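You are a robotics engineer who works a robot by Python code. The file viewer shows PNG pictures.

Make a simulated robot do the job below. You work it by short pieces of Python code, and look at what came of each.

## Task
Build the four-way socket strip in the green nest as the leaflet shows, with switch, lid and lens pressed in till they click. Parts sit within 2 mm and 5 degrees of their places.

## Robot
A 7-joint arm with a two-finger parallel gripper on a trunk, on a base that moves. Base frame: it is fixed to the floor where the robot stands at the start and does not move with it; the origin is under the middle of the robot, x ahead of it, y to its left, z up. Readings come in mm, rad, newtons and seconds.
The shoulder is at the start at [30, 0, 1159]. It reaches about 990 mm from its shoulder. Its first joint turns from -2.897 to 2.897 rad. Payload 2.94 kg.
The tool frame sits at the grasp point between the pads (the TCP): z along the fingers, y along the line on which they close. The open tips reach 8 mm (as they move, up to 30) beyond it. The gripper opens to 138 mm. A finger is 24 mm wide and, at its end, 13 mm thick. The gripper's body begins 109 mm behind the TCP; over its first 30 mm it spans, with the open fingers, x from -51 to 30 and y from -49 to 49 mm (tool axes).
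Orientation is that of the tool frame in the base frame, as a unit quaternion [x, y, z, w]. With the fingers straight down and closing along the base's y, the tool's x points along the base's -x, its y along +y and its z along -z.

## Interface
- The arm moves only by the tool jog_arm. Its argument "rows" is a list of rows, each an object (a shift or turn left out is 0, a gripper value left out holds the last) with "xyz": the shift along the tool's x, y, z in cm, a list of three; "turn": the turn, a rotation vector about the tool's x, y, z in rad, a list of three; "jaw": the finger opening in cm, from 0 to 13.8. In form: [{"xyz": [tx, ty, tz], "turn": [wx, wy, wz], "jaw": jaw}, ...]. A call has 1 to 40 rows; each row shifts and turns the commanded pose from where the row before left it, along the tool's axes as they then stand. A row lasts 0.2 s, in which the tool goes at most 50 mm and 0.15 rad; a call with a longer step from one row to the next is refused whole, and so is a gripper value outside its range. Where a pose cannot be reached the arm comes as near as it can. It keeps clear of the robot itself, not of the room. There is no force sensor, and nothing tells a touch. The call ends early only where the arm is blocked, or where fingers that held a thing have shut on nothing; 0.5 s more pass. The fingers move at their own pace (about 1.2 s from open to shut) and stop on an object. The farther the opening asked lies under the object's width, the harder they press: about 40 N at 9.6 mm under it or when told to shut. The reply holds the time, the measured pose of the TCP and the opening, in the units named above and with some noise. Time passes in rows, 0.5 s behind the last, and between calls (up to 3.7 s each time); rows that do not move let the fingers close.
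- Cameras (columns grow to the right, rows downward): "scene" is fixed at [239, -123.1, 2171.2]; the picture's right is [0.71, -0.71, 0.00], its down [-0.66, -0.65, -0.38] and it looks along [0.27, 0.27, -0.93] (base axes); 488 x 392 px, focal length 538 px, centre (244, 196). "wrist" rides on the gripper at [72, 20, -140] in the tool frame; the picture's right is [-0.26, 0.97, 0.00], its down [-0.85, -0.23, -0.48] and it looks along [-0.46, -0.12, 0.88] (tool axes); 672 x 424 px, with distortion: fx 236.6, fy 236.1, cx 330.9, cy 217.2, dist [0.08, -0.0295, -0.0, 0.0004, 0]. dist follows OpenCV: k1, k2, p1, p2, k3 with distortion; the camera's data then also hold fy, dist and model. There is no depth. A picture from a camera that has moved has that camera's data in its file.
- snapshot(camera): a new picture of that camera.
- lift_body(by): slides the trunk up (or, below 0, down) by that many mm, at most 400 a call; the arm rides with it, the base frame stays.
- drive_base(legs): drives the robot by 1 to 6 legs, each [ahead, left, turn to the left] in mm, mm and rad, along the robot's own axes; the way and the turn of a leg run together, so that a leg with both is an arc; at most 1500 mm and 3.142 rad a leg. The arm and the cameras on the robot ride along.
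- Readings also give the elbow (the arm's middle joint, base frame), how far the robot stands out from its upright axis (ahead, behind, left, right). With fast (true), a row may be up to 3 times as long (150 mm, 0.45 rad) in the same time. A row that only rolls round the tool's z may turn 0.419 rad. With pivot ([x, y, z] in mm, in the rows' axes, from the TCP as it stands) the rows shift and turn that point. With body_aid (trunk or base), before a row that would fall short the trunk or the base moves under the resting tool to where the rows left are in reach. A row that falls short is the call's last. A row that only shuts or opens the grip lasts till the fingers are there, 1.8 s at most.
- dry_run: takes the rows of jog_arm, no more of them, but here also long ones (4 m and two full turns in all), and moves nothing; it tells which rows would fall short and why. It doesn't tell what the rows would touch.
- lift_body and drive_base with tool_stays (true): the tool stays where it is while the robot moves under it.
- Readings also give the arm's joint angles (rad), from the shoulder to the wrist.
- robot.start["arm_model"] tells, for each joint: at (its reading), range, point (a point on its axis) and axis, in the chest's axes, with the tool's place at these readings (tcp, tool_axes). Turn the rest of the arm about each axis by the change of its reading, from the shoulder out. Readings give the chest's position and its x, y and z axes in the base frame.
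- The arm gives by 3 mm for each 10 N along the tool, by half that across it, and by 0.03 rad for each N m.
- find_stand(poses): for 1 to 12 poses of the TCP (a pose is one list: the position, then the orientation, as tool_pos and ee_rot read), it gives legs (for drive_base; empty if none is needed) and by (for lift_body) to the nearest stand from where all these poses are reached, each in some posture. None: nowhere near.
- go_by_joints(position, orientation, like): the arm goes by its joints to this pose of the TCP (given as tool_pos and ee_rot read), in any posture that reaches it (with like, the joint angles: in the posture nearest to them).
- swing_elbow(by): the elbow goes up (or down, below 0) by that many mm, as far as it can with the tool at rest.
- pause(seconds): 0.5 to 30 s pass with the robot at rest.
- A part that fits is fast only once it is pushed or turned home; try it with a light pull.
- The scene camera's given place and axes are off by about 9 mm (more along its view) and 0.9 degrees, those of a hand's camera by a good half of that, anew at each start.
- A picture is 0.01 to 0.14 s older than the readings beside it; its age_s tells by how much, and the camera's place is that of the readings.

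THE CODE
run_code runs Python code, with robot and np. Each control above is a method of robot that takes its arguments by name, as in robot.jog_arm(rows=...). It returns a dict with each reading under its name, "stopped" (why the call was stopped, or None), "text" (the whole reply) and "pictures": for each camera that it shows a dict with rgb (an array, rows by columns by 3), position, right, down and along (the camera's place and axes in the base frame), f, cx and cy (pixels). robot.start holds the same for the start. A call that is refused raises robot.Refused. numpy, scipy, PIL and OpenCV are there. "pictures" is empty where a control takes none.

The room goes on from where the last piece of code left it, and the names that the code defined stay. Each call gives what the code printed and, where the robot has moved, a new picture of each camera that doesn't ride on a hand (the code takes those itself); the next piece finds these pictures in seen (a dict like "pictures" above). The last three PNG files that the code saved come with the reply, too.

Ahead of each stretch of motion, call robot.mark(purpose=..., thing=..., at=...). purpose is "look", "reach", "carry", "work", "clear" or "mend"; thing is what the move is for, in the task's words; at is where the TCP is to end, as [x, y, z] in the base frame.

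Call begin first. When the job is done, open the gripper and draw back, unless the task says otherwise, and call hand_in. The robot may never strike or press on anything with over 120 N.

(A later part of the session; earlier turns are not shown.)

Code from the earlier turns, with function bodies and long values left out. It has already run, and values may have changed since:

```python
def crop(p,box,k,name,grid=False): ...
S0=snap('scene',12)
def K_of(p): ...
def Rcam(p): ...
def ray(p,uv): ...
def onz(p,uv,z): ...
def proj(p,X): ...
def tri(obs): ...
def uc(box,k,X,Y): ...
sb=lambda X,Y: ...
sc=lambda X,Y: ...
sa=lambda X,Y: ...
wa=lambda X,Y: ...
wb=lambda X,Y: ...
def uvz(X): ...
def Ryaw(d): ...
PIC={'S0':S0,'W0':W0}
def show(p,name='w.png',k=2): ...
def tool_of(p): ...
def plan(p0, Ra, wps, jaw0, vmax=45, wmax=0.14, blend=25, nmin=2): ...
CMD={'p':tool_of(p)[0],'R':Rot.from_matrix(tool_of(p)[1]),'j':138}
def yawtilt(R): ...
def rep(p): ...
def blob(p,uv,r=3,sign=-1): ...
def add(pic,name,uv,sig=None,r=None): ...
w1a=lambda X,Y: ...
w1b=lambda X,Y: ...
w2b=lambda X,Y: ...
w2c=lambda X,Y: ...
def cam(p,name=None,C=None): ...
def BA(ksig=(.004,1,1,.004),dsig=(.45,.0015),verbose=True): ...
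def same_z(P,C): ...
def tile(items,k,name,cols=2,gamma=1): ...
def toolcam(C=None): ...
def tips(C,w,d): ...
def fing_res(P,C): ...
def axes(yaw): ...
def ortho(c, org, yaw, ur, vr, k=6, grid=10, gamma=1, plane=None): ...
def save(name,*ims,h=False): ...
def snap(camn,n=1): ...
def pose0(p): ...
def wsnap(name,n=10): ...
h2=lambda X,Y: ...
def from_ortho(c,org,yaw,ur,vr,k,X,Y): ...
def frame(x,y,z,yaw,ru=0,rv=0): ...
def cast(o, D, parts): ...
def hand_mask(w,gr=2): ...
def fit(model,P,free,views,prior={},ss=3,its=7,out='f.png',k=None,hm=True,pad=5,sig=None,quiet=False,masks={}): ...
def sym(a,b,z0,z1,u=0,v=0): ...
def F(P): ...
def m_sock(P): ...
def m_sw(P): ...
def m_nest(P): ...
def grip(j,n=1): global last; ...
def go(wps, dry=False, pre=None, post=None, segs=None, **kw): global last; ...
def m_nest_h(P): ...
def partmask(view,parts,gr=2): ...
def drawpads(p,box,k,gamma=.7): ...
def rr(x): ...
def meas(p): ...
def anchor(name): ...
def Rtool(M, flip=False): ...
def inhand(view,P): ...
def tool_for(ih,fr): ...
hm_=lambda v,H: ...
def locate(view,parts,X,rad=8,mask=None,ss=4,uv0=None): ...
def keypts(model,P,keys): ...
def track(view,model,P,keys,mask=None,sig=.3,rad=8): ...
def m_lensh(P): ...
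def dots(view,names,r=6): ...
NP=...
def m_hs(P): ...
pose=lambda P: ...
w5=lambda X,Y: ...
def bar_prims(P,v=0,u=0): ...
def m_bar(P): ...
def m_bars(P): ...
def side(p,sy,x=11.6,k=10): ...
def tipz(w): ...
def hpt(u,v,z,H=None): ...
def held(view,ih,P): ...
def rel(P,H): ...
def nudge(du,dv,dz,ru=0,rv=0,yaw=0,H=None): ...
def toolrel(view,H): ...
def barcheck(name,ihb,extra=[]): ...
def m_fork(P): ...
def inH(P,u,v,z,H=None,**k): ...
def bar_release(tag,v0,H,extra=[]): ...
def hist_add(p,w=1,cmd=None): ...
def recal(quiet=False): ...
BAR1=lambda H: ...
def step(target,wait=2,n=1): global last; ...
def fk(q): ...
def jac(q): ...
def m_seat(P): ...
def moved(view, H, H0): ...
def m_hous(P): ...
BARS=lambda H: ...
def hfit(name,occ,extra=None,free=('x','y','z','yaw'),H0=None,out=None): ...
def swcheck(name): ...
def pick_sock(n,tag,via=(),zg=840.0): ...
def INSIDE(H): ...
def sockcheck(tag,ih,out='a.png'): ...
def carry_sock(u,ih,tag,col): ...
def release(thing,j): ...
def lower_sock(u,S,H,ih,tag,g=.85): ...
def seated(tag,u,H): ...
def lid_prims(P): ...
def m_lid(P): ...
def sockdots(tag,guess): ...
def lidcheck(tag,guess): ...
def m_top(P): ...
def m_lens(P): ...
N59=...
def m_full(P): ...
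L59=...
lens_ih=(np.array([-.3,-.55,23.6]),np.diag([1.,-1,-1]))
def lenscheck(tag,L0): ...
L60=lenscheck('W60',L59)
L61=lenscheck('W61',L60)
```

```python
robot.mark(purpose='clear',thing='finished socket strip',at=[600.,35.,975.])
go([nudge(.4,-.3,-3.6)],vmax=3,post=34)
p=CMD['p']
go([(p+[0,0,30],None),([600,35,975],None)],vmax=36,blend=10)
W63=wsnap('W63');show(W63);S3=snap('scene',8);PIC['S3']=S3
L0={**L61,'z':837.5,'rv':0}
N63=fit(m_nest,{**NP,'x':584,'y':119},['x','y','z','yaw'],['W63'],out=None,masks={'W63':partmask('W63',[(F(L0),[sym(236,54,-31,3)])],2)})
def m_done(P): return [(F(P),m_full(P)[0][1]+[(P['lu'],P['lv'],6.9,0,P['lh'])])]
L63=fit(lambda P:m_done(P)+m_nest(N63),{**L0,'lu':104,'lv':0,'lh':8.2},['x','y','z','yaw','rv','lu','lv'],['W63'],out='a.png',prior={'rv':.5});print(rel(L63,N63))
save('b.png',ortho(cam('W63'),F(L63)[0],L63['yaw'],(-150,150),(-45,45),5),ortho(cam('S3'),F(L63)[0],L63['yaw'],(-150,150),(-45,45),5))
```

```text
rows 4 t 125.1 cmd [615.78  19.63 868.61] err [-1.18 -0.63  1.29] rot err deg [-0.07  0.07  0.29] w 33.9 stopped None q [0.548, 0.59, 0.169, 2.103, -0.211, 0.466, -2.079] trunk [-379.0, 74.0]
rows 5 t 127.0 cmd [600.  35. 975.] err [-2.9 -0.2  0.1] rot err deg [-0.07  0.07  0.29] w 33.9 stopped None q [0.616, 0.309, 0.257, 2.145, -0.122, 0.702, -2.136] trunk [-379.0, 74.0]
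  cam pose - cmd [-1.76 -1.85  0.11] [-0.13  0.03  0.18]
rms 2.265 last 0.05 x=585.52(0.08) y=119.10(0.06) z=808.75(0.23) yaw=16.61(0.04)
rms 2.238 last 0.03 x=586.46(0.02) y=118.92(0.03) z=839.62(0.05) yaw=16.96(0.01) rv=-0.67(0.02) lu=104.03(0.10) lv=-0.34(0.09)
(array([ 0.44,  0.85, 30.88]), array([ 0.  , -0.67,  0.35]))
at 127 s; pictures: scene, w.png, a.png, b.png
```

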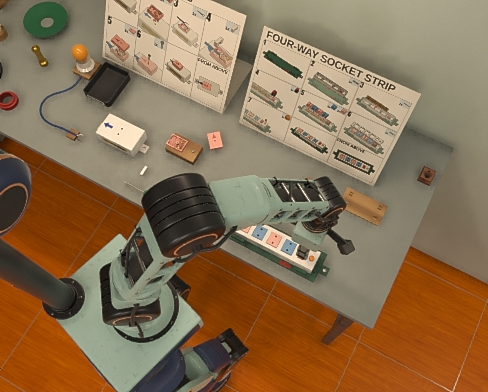

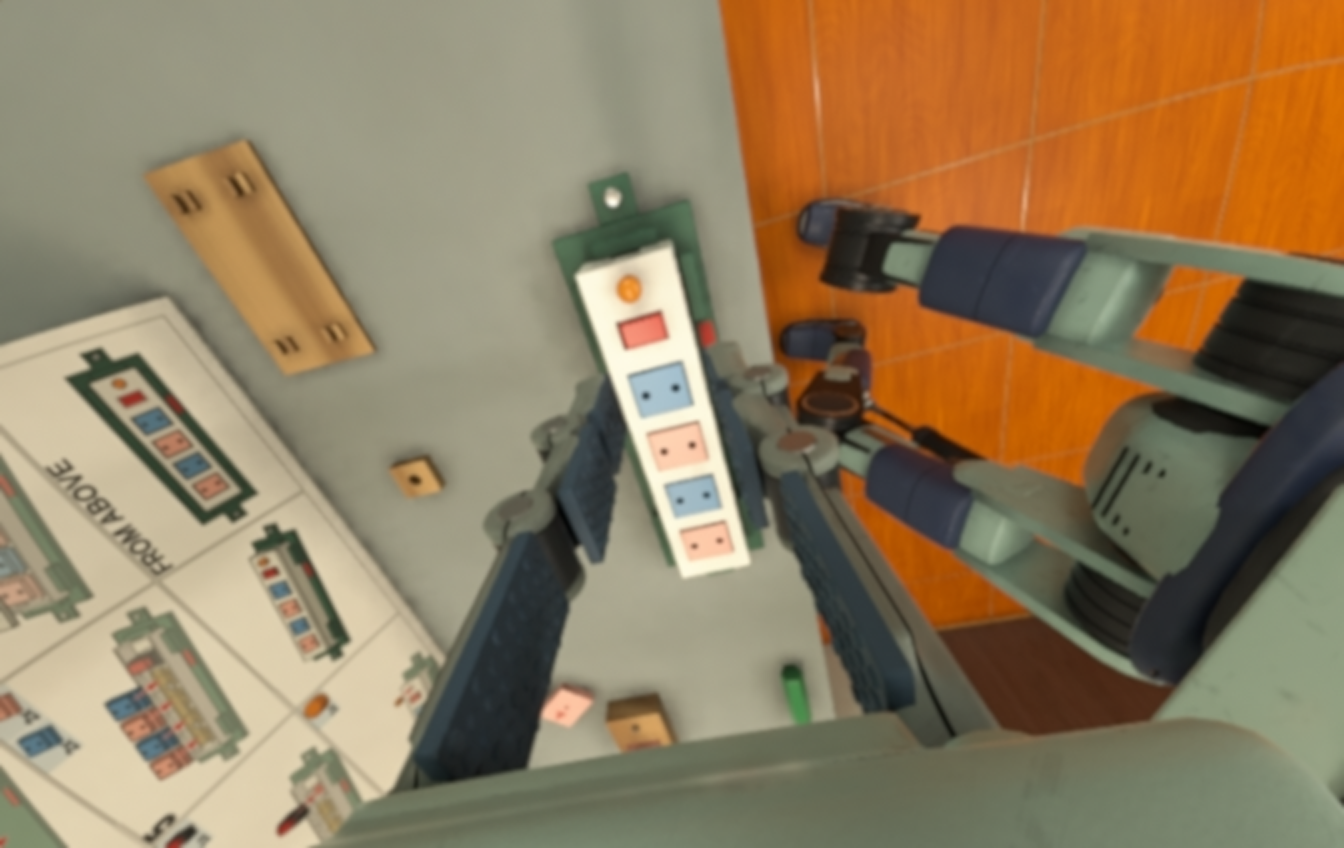

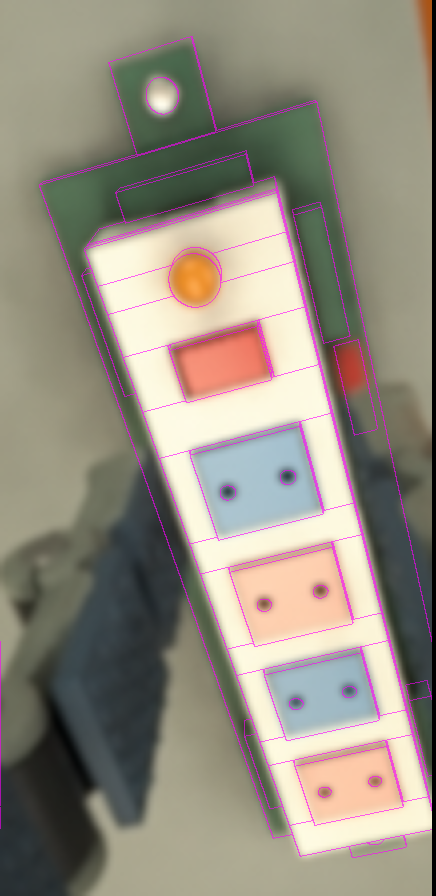

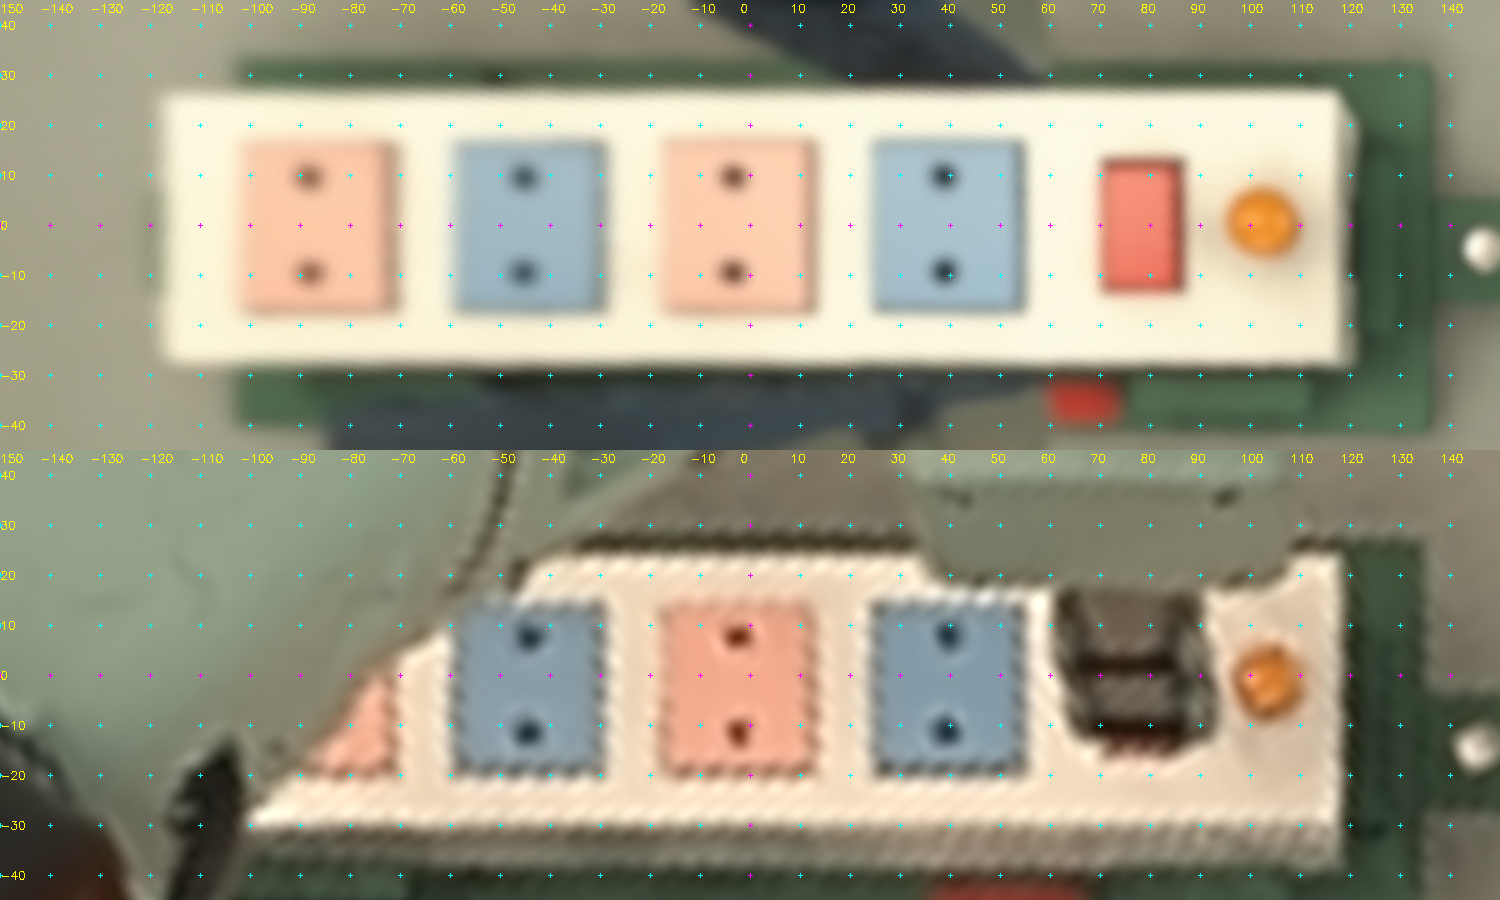

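```python
mk={'W63':partmask('W63',[(F(L0),[sym(236,54,-31,3)])],2)}
Nq=fit(m_nest,{**N63,'rv':0},['x','y','z','yaw','rv'],['W63'],out=None,masks=mk,its=9,prior={'rv':1});print(rel(L63,Nq))
tile([(S0,(0,0,460,290)),(S3,(0,0,460,290))],2,'a.png',cols=1)
```

```text
rms 2.265 last 0.04 x=585.70(0.09) y=119.15(0.06) z=808.55(0.37) yaw=16.45(0.04) rv=-0.89(0.19)
(array([ 0.92,  0.66, 31.07]), array([0.01, 0.22, 0.5 ]))
at 127 s; pictures: a.png
```

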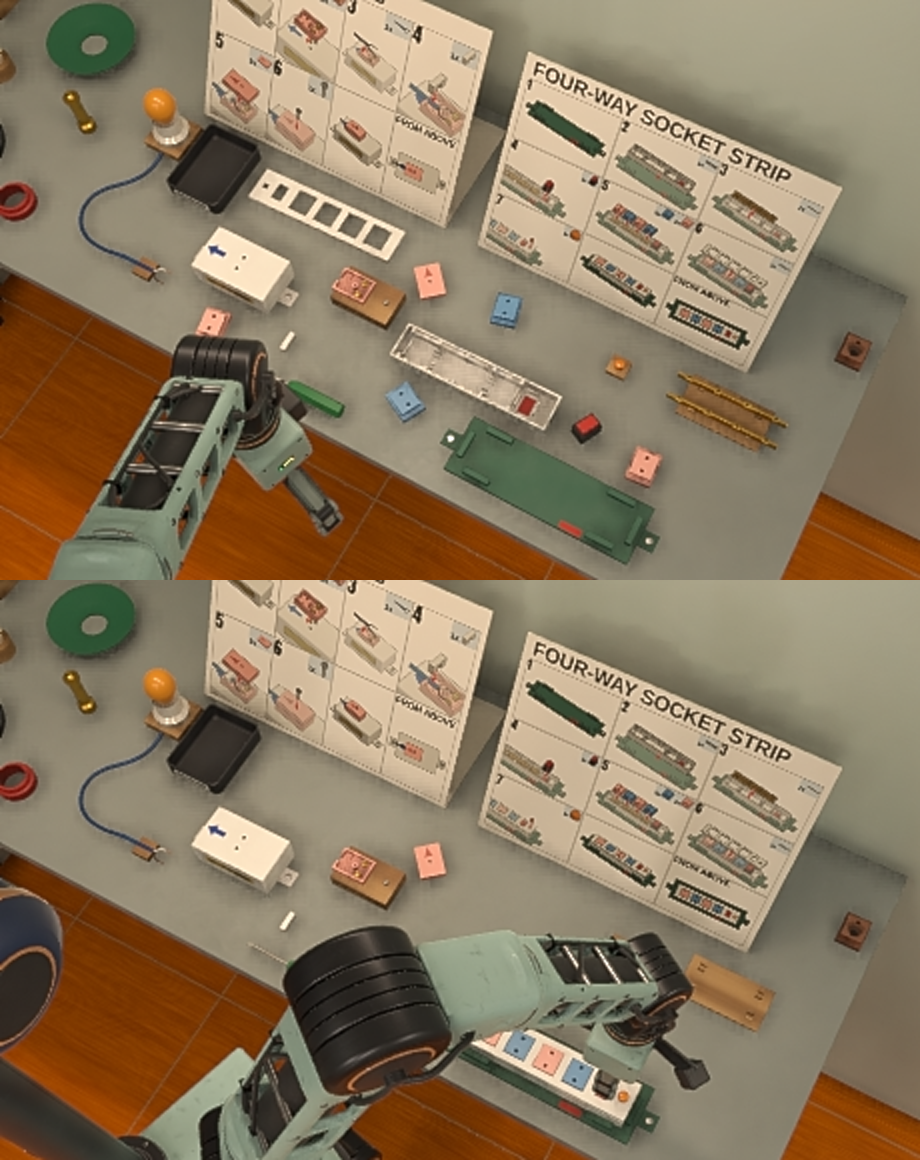

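Request:
hand_in()

```text
Handed in.
```

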